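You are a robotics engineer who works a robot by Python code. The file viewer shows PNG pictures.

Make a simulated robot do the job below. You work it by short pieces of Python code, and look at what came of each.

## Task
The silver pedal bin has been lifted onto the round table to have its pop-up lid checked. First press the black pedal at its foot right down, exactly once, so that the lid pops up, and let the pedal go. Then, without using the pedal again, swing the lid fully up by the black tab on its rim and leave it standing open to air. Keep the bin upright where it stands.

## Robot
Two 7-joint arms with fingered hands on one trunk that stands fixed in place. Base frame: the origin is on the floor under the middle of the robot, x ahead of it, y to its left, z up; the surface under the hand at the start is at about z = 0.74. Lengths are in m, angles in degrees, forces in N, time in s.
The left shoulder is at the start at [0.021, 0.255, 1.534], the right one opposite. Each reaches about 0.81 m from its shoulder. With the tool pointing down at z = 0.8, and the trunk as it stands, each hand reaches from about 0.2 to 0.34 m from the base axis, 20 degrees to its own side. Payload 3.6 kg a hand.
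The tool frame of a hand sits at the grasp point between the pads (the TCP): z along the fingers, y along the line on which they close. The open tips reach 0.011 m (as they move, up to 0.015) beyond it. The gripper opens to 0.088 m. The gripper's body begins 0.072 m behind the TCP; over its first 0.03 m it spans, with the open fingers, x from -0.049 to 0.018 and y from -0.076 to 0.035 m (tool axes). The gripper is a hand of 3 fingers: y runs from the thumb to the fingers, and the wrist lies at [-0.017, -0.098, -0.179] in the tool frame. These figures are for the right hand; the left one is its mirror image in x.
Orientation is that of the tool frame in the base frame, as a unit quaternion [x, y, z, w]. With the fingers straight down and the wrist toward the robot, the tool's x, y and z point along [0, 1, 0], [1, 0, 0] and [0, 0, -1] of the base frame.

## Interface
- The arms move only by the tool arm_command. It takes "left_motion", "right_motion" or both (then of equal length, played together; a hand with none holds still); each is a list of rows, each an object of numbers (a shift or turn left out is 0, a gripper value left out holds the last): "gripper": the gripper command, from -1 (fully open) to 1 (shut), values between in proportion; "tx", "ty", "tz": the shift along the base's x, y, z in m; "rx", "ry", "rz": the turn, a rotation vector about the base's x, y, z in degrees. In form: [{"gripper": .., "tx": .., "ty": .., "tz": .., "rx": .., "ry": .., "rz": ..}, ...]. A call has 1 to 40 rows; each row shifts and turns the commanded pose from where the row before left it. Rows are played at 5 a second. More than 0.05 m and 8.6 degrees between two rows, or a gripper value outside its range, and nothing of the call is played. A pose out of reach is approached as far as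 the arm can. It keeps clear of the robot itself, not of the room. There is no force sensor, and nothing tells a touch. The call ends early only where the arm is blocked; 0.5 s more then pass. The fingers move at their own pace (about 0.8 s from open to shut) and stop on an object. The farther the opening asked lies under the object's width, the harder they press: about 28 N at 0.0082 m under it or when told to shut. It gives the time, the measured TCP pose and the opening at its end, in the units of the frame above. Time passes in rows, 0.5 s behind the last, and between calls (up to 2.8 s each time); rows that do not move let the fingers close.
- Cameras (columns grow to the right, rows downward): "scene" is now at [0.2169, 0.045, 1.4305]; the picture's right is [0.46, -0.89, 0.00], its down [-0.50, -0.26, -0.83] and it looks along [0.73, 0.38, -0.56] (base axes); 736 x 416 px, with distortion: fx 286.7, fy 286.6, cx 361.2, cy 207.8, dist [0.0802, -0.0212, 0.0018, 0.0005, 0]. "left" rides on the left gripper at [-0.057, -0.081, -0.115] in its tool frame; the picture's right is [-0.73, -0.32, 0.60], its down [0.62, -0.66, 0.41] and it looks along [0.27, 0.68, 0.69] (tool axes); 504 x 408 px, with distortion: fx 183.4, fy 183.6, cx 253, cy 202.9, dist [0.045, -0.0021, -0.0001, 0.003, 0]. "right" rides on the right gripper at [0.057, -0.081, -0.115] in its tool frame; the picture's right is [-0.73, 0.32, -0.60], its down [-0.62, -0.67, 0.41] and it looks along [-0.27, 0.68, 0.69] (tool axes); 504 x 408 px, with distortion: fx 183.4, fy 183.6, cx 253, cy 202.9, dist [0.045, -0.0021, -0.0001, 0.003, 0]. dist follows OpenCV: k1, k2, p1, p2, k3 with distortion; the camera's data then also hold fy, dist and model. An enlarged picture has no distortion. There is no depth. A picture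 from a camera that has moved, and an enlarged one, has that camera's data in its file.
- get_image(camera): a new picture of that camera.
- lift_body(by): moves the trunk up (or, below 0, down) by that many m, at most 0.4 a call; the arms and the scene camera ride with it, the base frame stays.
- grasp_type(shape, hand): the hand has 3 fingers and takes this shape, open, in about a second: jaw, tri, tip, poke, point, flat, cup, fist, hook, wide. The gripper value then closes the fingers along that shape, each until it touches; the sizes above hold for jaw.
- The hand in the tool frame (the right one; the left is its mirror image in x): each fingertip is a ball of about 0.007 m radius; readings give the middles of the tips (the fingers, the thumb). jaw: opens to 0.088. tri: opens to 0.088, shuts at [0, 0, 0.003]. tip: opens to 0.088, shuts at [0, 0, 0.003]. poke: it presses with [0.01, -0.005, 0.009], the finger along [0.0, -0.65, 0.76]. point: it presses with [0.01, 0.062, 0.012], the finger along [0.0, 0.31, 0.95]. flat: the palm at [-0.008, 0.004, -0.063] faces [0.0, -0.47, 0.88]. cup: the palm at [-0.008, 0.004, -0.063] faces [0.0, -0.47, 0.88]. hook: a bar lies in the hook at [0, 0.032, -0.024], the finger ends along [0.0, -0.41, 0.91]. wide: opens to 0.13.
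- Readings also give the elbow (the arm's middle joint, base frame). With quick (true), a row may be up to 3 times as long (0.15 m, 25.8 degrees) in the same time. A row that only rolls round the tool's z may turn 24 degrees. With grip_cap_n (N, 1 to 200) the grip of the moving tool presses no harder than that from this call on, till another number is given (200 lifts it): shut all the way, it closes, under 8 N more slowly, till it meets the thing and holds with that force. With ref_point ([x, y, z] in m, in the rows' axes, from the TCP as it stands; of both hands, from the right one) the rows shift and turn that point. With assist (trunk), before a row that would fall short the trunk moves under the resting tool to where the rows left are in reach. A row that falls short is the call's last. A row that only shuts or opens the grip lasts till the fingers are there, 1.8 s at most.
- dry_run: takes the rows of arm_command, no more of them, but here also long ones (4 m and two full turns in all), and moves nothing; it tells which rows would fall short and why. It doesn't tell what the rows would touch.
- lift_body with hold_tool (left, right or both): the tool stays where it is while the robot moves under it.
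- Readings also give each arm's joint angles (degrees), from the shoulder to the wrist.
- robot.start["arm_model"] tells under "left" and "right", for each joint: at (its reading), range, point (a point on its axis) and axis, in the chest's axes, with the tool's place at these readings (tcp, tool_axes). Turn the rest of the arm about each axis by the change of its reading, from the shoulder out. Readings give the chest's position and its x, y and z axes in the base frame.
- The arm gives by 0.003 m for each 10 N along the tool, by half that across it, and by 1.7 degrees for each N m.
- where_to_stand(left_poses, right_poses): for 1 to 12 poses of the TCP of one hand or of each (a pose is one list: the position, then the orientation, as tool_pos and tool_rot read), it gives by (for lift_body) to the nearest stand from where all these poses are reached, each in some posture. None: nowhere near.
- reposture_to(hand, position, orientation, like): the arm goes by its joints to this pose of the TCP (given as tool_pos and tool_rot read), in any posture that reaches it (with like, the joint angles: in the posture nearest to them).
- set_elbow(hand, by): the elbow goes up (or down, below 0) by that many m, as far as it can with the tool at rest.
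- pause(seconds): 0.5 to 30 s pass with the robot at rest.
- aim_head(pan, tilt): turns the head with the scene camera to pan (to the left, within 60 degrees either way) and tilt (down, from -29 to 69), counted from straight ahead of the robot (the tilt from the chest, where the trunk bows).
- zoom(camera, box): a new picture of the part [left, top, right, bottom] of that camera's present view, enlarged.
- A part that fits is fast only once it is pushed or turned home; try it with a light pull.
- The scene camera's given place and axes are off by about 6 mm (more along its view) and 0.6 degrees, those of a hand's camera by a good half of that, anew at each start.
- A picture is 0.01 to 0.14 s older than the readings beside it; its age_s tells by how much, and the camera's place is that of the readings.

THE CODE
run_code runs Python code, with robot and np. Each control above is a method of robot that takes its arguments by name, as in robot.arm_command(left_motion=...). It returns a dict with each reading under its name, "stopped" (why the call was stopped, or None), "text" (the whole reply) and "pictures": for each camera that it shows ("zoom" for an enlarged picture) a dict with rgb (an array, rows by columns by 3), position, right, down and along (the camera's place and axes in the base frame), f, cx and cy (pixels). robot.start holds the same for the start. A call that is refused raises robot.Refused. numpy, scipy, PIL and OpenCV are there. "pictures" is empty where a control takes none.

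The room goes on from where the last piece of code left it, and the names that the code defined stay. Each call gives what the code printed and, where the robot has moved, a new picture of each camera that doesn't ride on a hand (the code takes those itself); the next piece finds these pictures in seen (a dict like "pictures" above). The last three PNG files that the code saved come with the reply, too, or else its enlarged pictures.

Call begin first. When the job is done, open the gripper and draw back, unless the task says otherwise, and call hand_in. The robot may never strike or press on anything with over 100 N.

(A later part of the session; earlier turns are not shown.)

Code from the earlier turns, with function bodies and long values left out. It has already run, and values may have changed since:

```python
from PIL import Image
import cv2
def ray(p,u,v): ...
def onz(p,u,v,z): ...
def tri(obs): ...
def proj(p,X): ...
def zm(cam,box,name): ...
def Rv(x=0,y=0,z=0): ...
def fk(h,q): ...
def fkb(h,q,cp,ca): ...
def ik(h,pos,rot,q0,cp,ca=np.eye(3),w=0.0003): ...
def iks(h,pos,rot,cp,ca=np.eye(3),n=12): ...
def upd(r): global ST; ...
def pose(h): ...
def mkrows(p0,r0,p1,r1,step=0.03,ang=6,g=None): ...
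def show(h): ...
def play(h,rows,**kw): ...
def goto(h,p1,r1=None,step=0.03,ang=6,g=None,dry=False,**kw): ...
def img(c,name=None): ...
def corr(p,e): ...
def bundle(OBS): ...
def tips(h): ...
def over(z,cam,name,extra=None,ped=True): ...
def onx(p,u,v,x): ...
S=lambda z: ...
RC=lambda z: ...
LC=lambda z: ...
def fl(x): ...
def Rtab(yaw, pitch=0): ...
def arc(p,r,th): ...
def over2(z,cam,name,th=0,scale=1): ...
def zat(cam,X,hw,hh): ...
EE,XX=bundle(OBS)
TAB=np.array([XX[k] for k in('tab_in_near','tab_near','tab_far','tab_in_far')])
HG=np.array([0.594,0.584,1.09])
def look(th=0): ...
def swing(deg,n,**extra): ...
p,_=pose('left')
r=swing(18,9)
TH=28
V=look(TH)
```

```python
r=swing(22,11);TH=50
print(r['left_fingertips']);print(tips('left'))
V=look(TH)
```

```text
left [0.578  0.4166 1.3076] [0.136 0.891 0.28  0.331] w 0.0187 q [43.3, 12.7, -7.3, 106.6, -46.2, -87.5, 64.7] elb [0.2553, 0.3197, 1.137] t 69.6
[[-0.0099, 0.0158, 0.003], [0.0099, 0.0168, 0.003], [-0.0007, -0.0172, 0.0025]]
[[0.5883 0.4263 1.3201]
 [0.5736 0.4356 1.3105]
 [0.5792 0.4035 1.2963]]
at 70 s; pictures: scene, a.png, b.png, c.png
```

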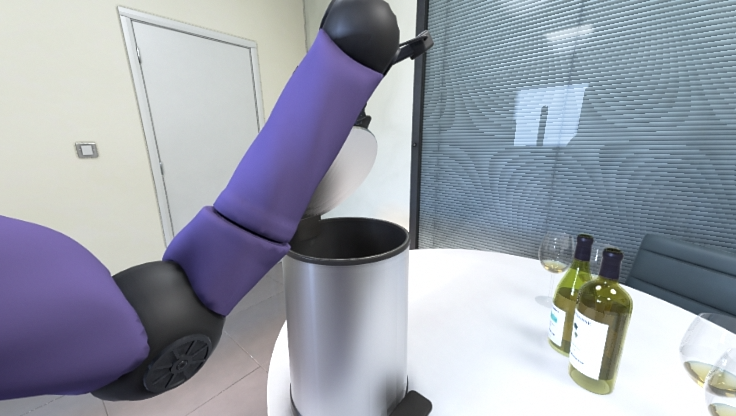

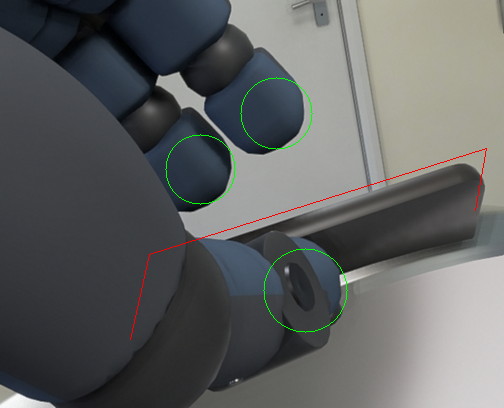

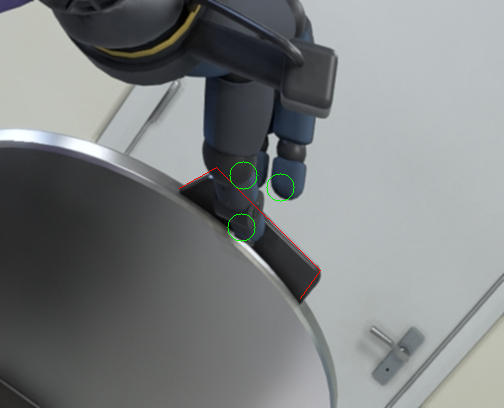

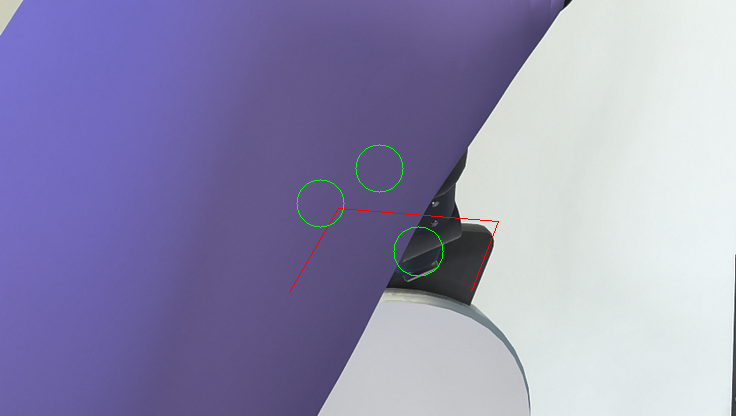

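```python
r=swing(24,12);TH=74
print(r['left_fingertips']);print(tips('left'))
V=look(TH)
```

```text
left [0.5791 0.5195 1.358 ] [0.066 0.93  0.089 0.349] w 0.0174 q [60.2, 16.3, 11.6, 94.8, -27.7, -94.5, 57.5] elb [0.3011, 0.3494, 1.2133] t 72.9
[[-0.0099, 0.0158, 0.003], [0.0099, 0.0168, 0.003], [-0.0007, -0.0172, 0.0025]]
[[0.5894 0.5334 1.3654]
 [0.5747 0.5381 1.353 ]
 [0.5802 0.5029 1.353 ]]
at 73 s; pictures: scene, a.png, b.png, c.png
```

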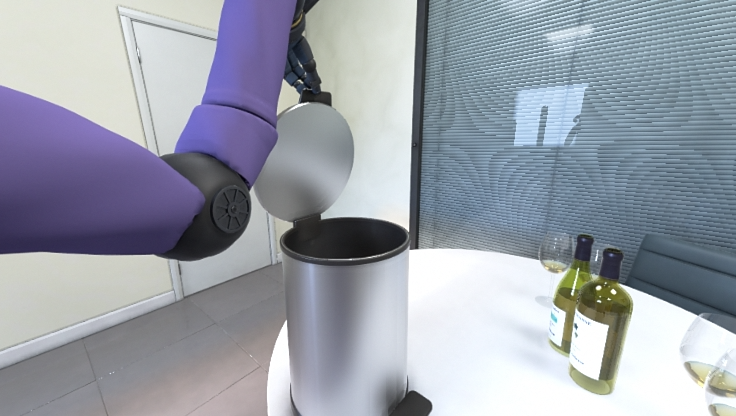

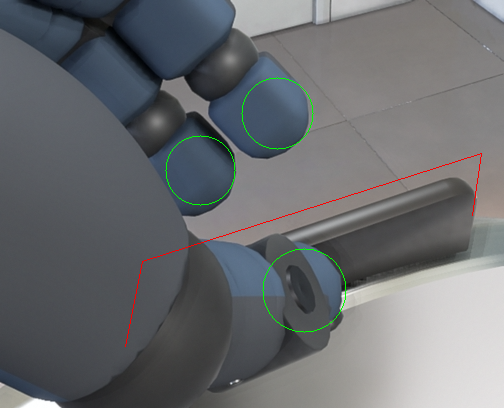

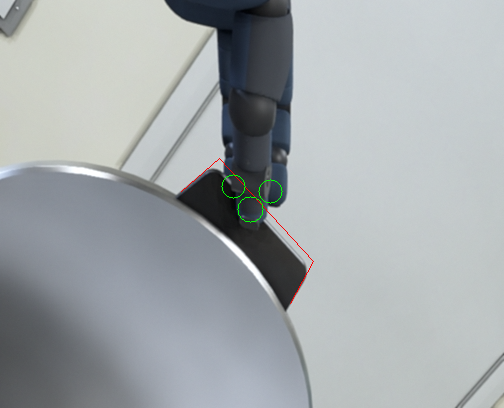

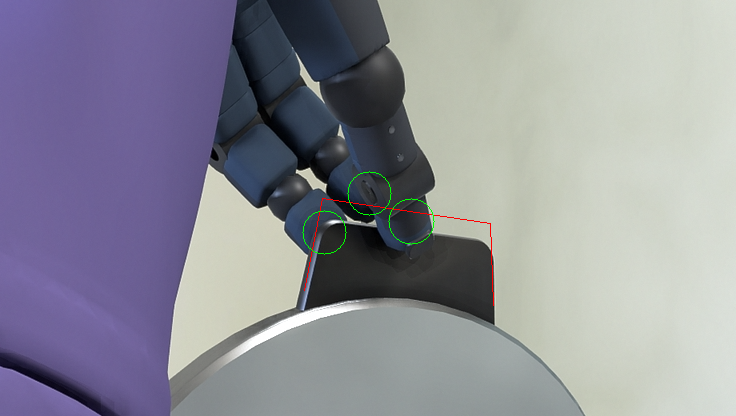

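```python
play('left',[{'tz':-0.0024,'ty':0.0007}]*2+[{'gripper':0.7}])
HG=np.array([0.594,0.578,1.088])
r=swing(8,6);TH=82
print(r['left_fingertips']);print(tips('left'))
V=look(TH)
```

```text
left [0.5784 0.5197 1.3521] [0.066 0.93  0.089 0.349] w 0.0119 q [59.3, 16.3, 12.0, 95.1, -27.5, -94.1, 57.6] elb [0.2951, 0.3475, 1.209] t 74.4
left [0.5787 0.5584 1.3584] [0.042 0.934 0.024 0.355] w 0.0123 q [64.6, 18.8, 17.8, 87.9, -23.1, -94.8, 56.5] elb [0.3024, 0.3618, 1.2376] t 76.1
[[-0.0099, 0.0145, 0.0037], [0.0094, 0.0138, 0.0047], [-0.0002, -0.0146, 0.0039]]
[[0.5894 0.5719 1.3633]
 [0.5757 0.5731 1.3497]
 [0.5805 0.5439 1.3545]]
at 76 s; pictures: scene, a.png, b.png, c.png
```

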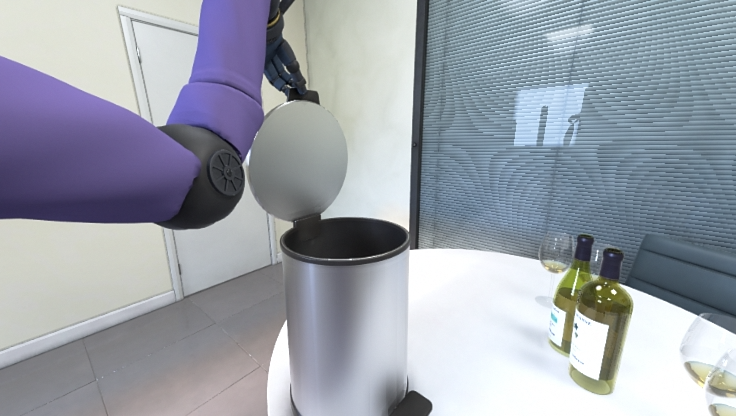

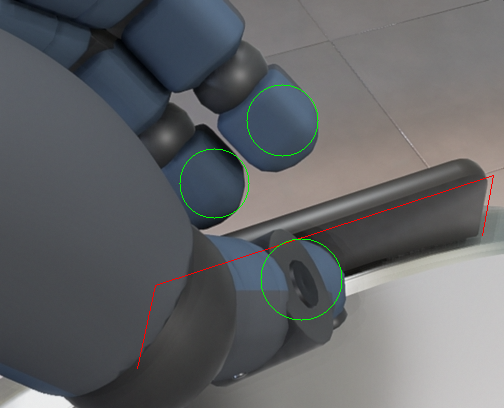

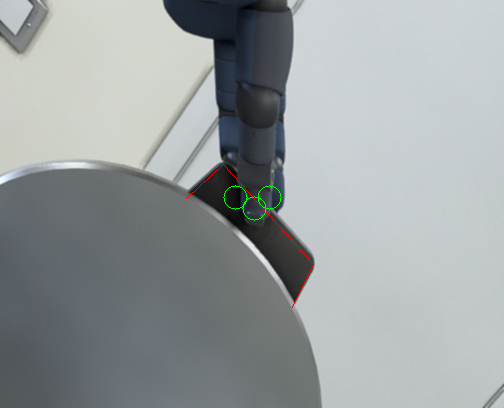

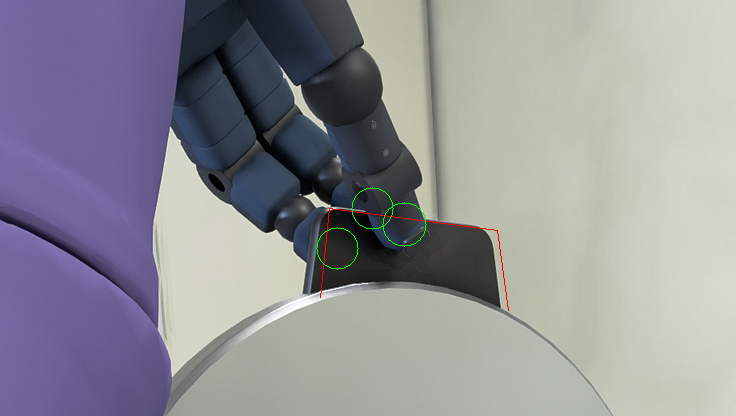

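```python
def rim():
    z=robot.zoom(camera='scene',box=[290,205,430,285])['pictures']['zoom'];return z
rim0=rim()
def rimshift():
    z=rim();a=cv2.cvtColor(rim0['rgb'],cv2.COLOR_RGB2GRAY);b=cv2.cvtColor(z['rgb'],cv2.COLOR_RGB2GRAY)
    t=a[110:330,440:622];m=cv2.matchTemplate(b,t,cv2.TM_CCOEFF_NORMED);_,mx,_,l=cv2.minMaxLoc(m)
    Xr=[0.6,0.33,1.08]
    return (l[0]-440,l[1]-110),round(mx,3),'expected from camera motion',proj(z,Xr)[0]-proj(rim0,Xr)[0]
Image.fromarray(rim0['rgb']).save('rim0.png')
r=swing(4,4);TH=86
print(rimshift())
r=swing(3,3);TH=89
print(rimshift())
print(r['left_fingertips'])
V=look(TH+1)
```

```text
left [0.5799 0.5788 1.3573] [ 0.028  0.935 -0.01   0.353] w 0.0123 q [67.8, 20.4, 20.3, 82.6, -21.5, -94.8, 56.4] elb [0.3038, 0.3743, 1.2496] t 77.4
((0, 0), 0.999, 'expected from camera motion', array([-0.0072, -0.0882]))
left [0.578  0.5905 1.3585] [ 0.019  0.933 -0.032  0.357] w 0.0123 q [69.5, 21.5, 22.1, 79.8, -20.2, -94.9, 56.2] elb [0.3056, 0.3794, 1.2602] t 79.1
((0, 0), 1.0, 'expected from camera motion', array([ 0.3595, -0.0105]))
[[-0.0099, 0.0145, 0.0037], [0.0094, 0.0138, 0.0047], [-0.0002, -0.0146, 0.0039]]
at 79 s; pictures: scene, a.png, b.png, c.png
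```

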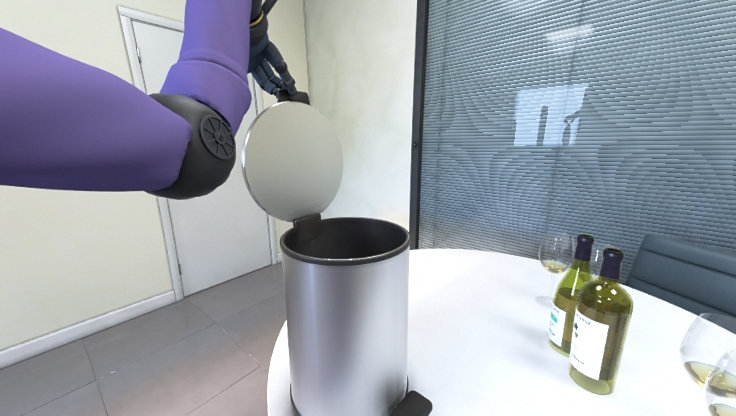

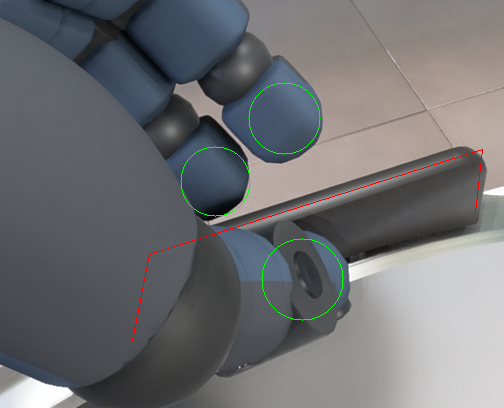

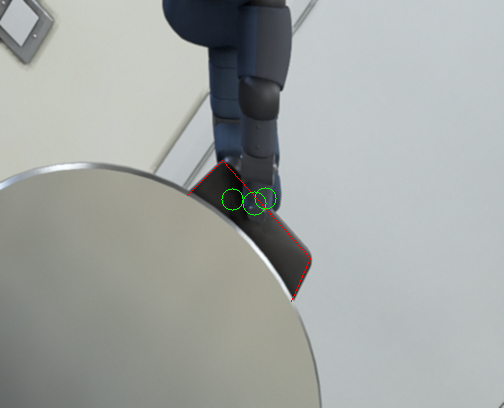

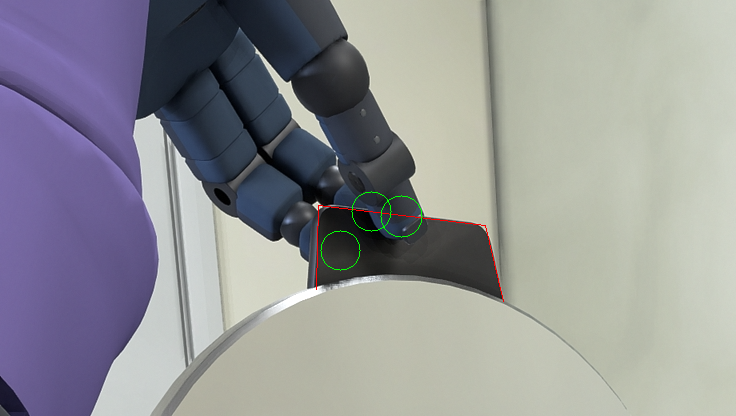

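```python
def steps(n,d=2):
    global TH
    for i in range(n):
        swing(d,2);TH+=d
        s=rimshift();print(TH,s)
        if np.abs(np.array(s[0])-s[3]).max()>1.6: print('rim moved');break
steps(3)
V=look(TH+1)
```

```text
left [0.5796 0.5995 1.3572] [ 0.013  0.933 -0.048  0.356] w 0.0123 q [71.2, 22.4, 23.0, 76.7, -19.6, -94.6, 56.2] elb [0.3083, 0.3838, 1.267] t 79.8
91 ((0, 0), 0.999, 'expected from camera motion', array([ 0.6874, -0.0114]))
left [0.5791 0.6078 1.3575] [ 0.008  0.932 -0.066  0.357] w 0.013 q [72.6, 23.4, 24.2, 74.0, -18.6, -94.5, 56.1] elb [0.3043, 0.3886, 1.2772] t 80.7
93 ((-2, 0), 0.999, 'expected from camera motion', array([-1.7055, -0.0772]))
left [0.5791 0.6157 1.3547] [ 0.     0.93  -0.082  0.357] w 0.0126 q [74.0, 24.3, 25.2, 71.3, -18.1, -94.2, 56.4] elb [0.3067, 0.3943, 1.2819] t 81.6
95 ((-15, -13), 0.981, 'expected from camera motion', array([-2.4181, -0.0953]))
rim moved
at 82 s; pictures: scene, a.png, b.png, c.png
```

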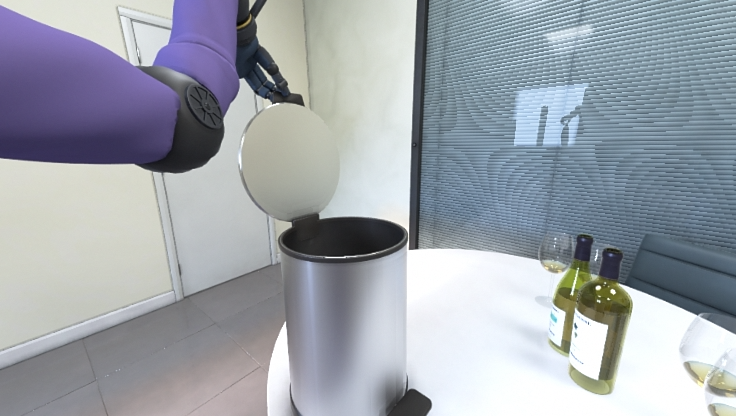

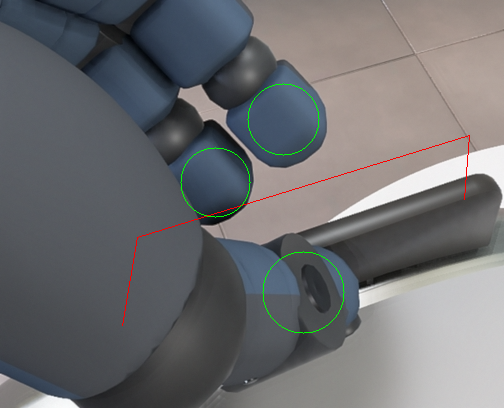

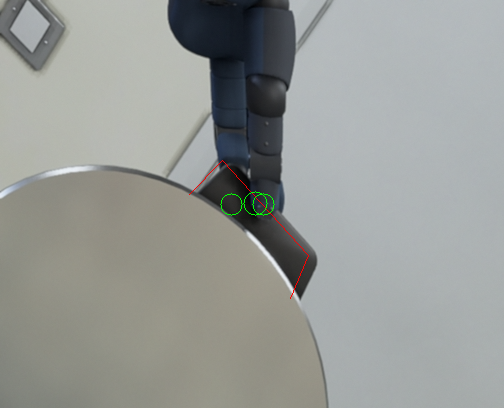

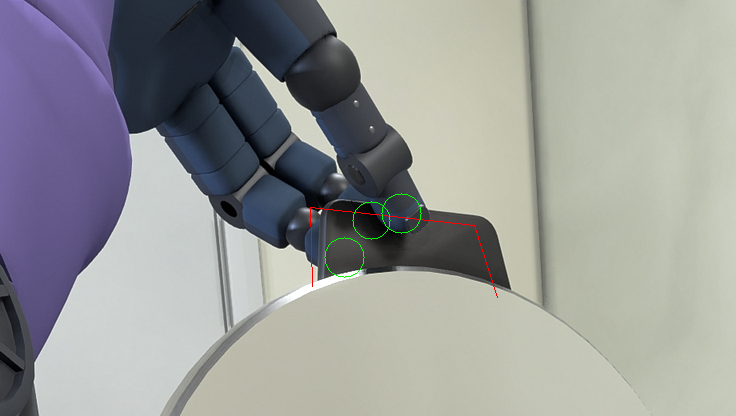

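```python
swing(-2,6);TH-=2
print(rimshift())
V=look(TH+1)
```

```text
left [0.5802 0.6068 1.356 ] [ 0.007  0.932 -0.067  0.356] w 0.0116 q [72.8, 23.4, 24.2, 73.7, -18.8, -94.5, 56.3] elb [0.3066, 0.3898, 1.2791] t 83.2
((-7, -3), 0.995, 'expected from camera motion', array([-2.5741,  0.2152]))
at 83 s; pictures: scene, a.png, b.png, c.png
```

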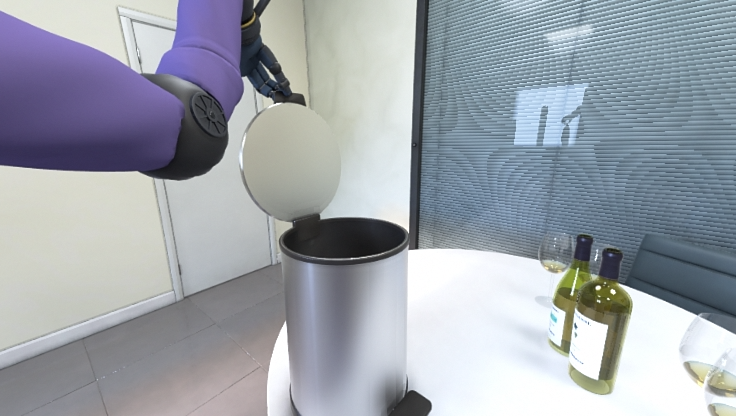

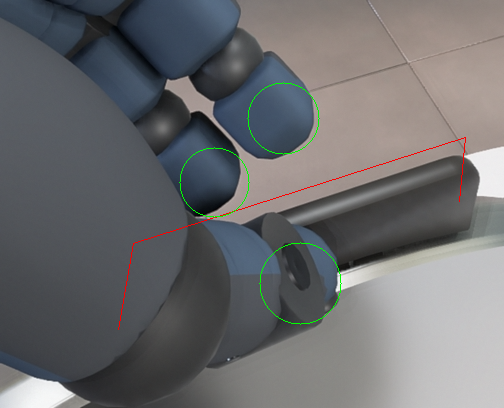

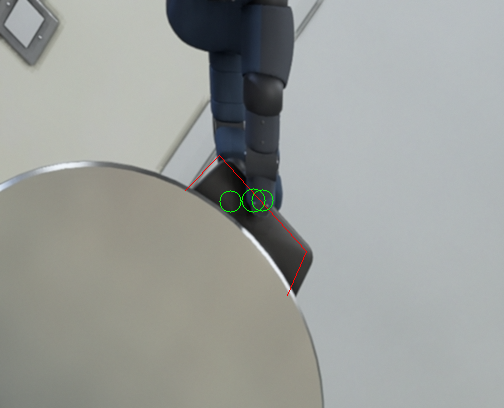

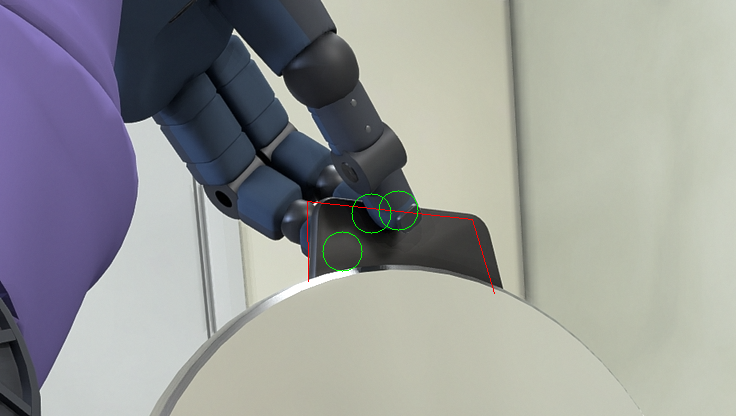

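```python
r=play('left',[{'gripper':g} for g in (0.62,0.54,0.46,0.38,0.3)]+[{}])
print(r['left_fingertips']);print(rimshift())
V=look(92)
```

```text
left [0.5791 0.6102 1.3566] [ 0.005  0.932 -0.065  0.357] w 0.029 q [72.8, 23.5, 24.2, 73.6, -18.9, -94.3, 56.3] elb [0.3075, 0.3906, 1.277] t 85.4
[[-0.0092, 0.0224, 0.004], [0.0098, 0.0228, 0.004], [-0.0001, -0.0237, 0.0031]]
((-1, 0), 0.996, 'expected from camera motion', array([ 0.6094, -0.0126]))
at 85 s; pictures: scene, a.png, b.png, c.png
```

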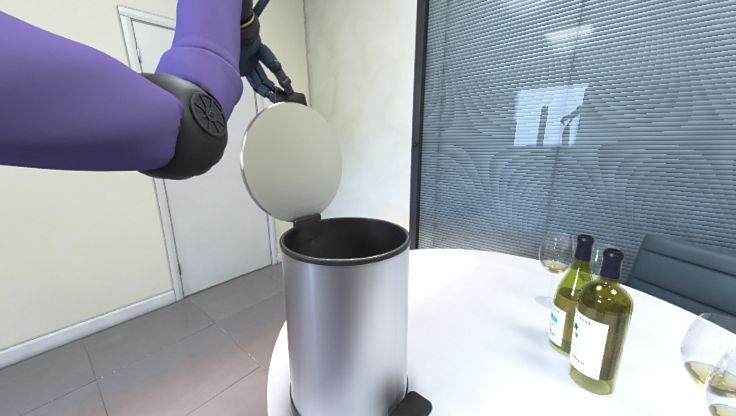

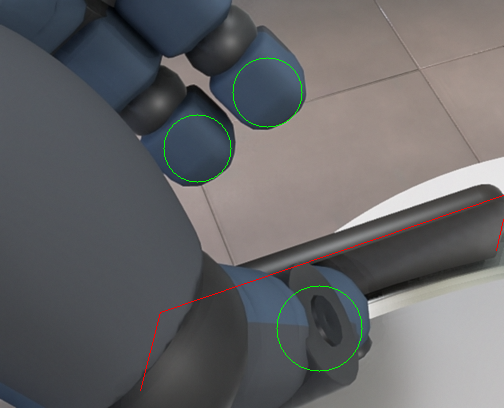

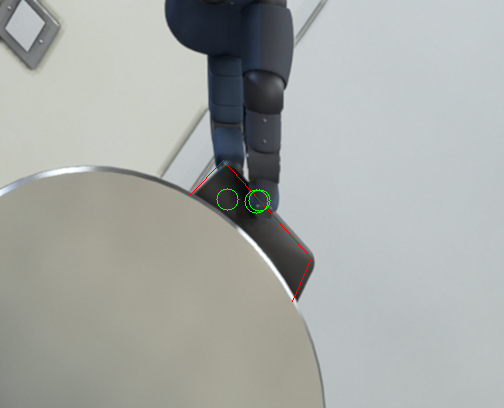

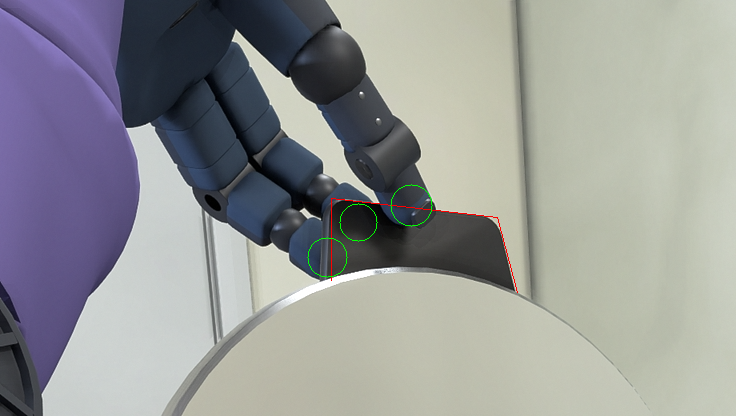

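```python
def lidview(name=None):
    z=robot.zoom(camera='scene',box=[215,65,375,235])['pictures']['zoom']
    if name: Image.fromarray(z['rgb']).save(name+'.png')
    return z
def lidshift(z0):
    z=lidview();a=cv2.cvtColor(z0['rgb'],cv2.COLOR_RGB2GRAY);b=cv2.cvtColor(z['rgb'],cv2.COLOR_RGB2GRAY)
    u,v=proj(S(z0),HG+Rv(x=-92).apply(np.array([0.68,0.37,1.09])-HG))[0];u=int(u);v=int(v)
    t=a[v-40:v+40,u-40:u+40];m=cv2.matchTemplate(b,t,cv2.TM_CCOEFF_NORMED);_,mx,_,l=cv2.minMaxLoc(m)
    return (l[0]-u+40,l[1]-v+40),round(mx,3)
L0=lidview()
r=play('left',[{'ty':-0.002}]*4+[{}]*2)
print(lidshift(L0),rimshift())
V=look(92)
```

```text
left [0.5788 0.6021 1.3576] [ 0.005  0.932 -0.065  0.357] w 0.0288 q [72.2, 22.6, 23.9, 75.3, -19.3, -95.4, 56.6] elb [0.3082, 0.3842, 1.2761] t 86.7
((0, 0), 0.919) ((-1, 0), 0.997, 'expected from camera motion', array([ 0.2426, -0.0105]))
at 87 s; pictures: scene, a.png, b.png, c.png
```

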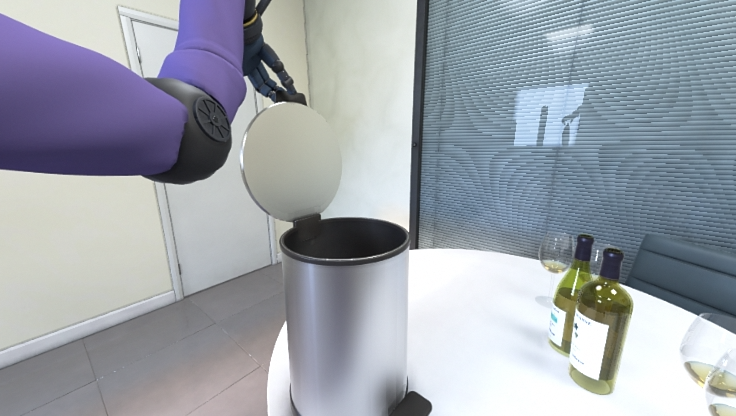

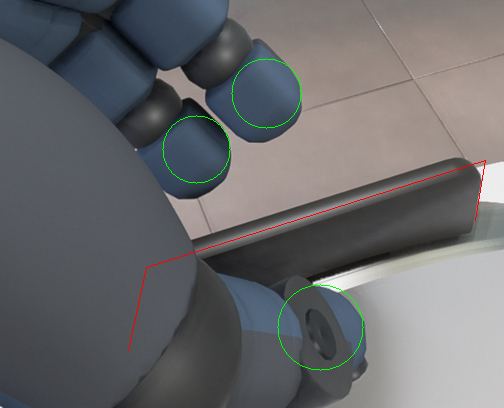

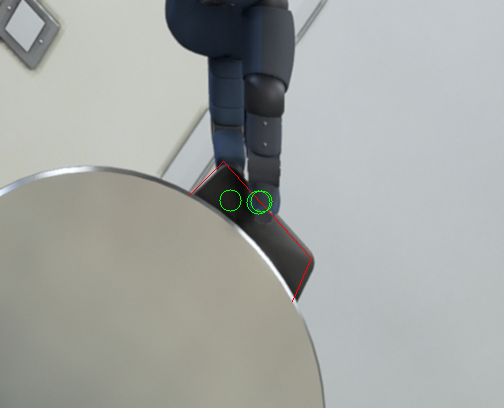

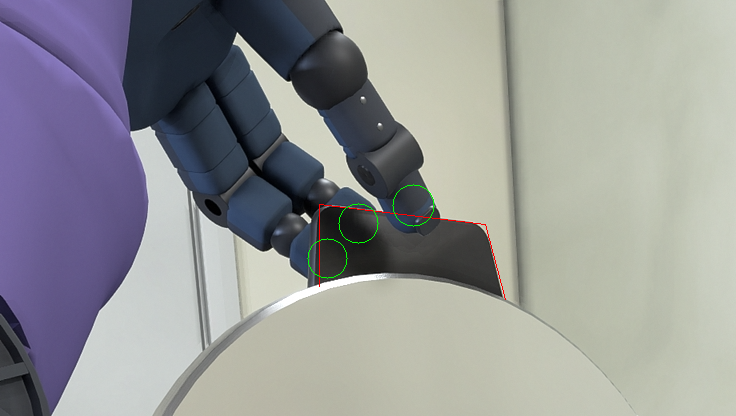

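```python
r=play('left',[{'tx':-0.004,'tz':0.007}]*4+[{'tx':-0.012,'tz':0.010}]*3)
print(lidshift(L0),rimshift())
goto('left',[0.42,0.42,1.40],Rv(x=35)*pose('left')[1],g=-1,dry=True)
pl=img('left');pr=img('right')
```

```text
left [0.5262 0.6012 1.414 ] [ 0.007  0.932 -0.066  0.356] w 0.0288 q [76.9, 26.0, 21.9, 82.0, -18.7, -106.6, 52.4] elb [0.3033, 0.4015, 1.2999] t 88.6
((1, 2), 0.929) ((-1, 4), 0.997, 'expected from camera motion', array([1.1893, 2.9045]))
every row is in reach
left fingertips at the last pose, as now bent (base frame): [[0.432, 0.439, 1.414], [0.417, 0.446, 1.403], [0.421, 0.401, 1.387]]
at 89 s; pictures: scene, left.png, right.png
```

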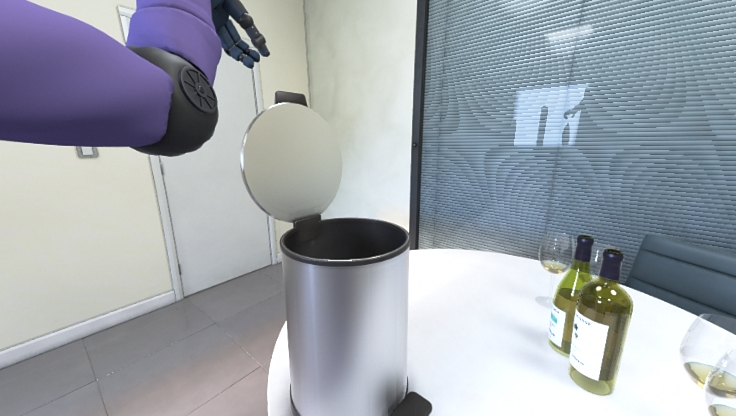

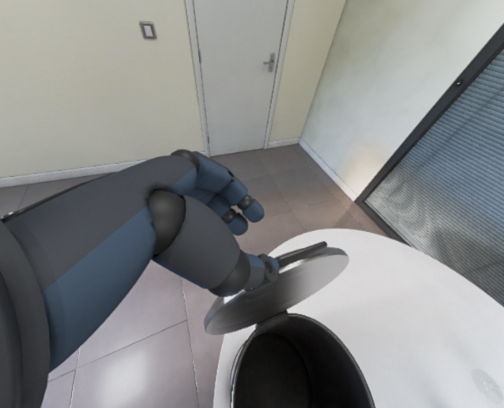

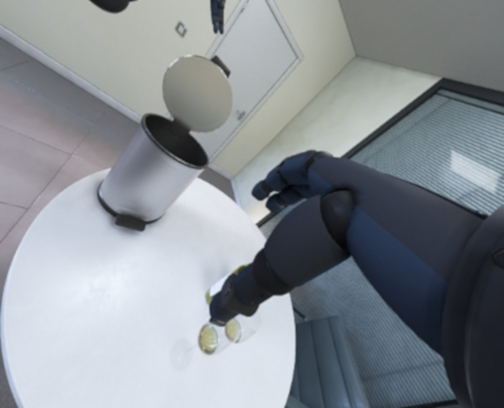

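```python
Rb=Rv(y=-25)*pose('left')[1]
p0,r0=pose('left');rows=mkrows(p0,r0,[0.42,0.63,1.52],Rb,0.02,4,g=-1)
t=robot.dry_run(left_motion=rows)['text'];print(t)
if t.startswith('every'): play('left',rows)
L1=lidview()
upd(robot.pause(seconds=6))
print(lidshift(L1),rimshift())
zf=zm('scene',[170,70,520,416],'zf')
zg=zat('right',[0.594,0.45,1.03],110,100);im=zg['rgb'].copy()
cv2.polylines(im,[np.round(proj(RC(zg),[XX[k] for k in('no','fo','fi','ni')])).astype(np.int32)],True,(255,0,0),1)
cv2.polylines(im,[np.round(proj(RC(zg),HG+Rv(x=-92).apply(TAB-HG))).astype(np.int32)],False,(255,0,0),1)
Image.fromarray(im).save('zg.png')
```

```text
every row is in reach
left fingertips at the last pose, as now bent (base frame): [[0.431, 0.653, 1.527], [0.423, 0.653, 1.508], [0.421, 0.607, 1.522]]
left [0.4196 0.631  1.5212] [ 0.019  0.833 -0.064  0.549] w 0.0824 q [84.0, 29.8, 33.4, 98.5, -9.3, -110.1, 48.2] elb [0.2975, 0.424, 1.3346] t 90.5
((0, 0), 0.955) ((0, 3), 0.996, 'expected from camera motion', array([1.3539, 2.7257]))
at 97 s; pictures: scene, zf.png, zg.png
```

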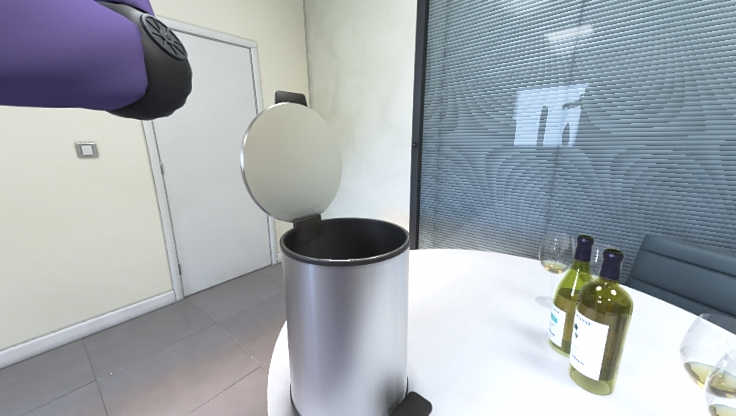

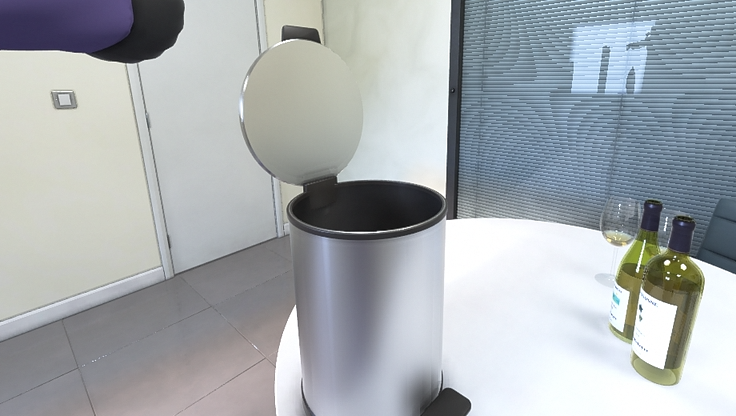

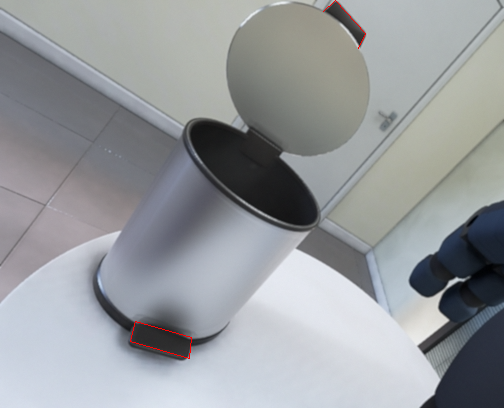

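Request:
hand_in()

```text
Handed in.
```

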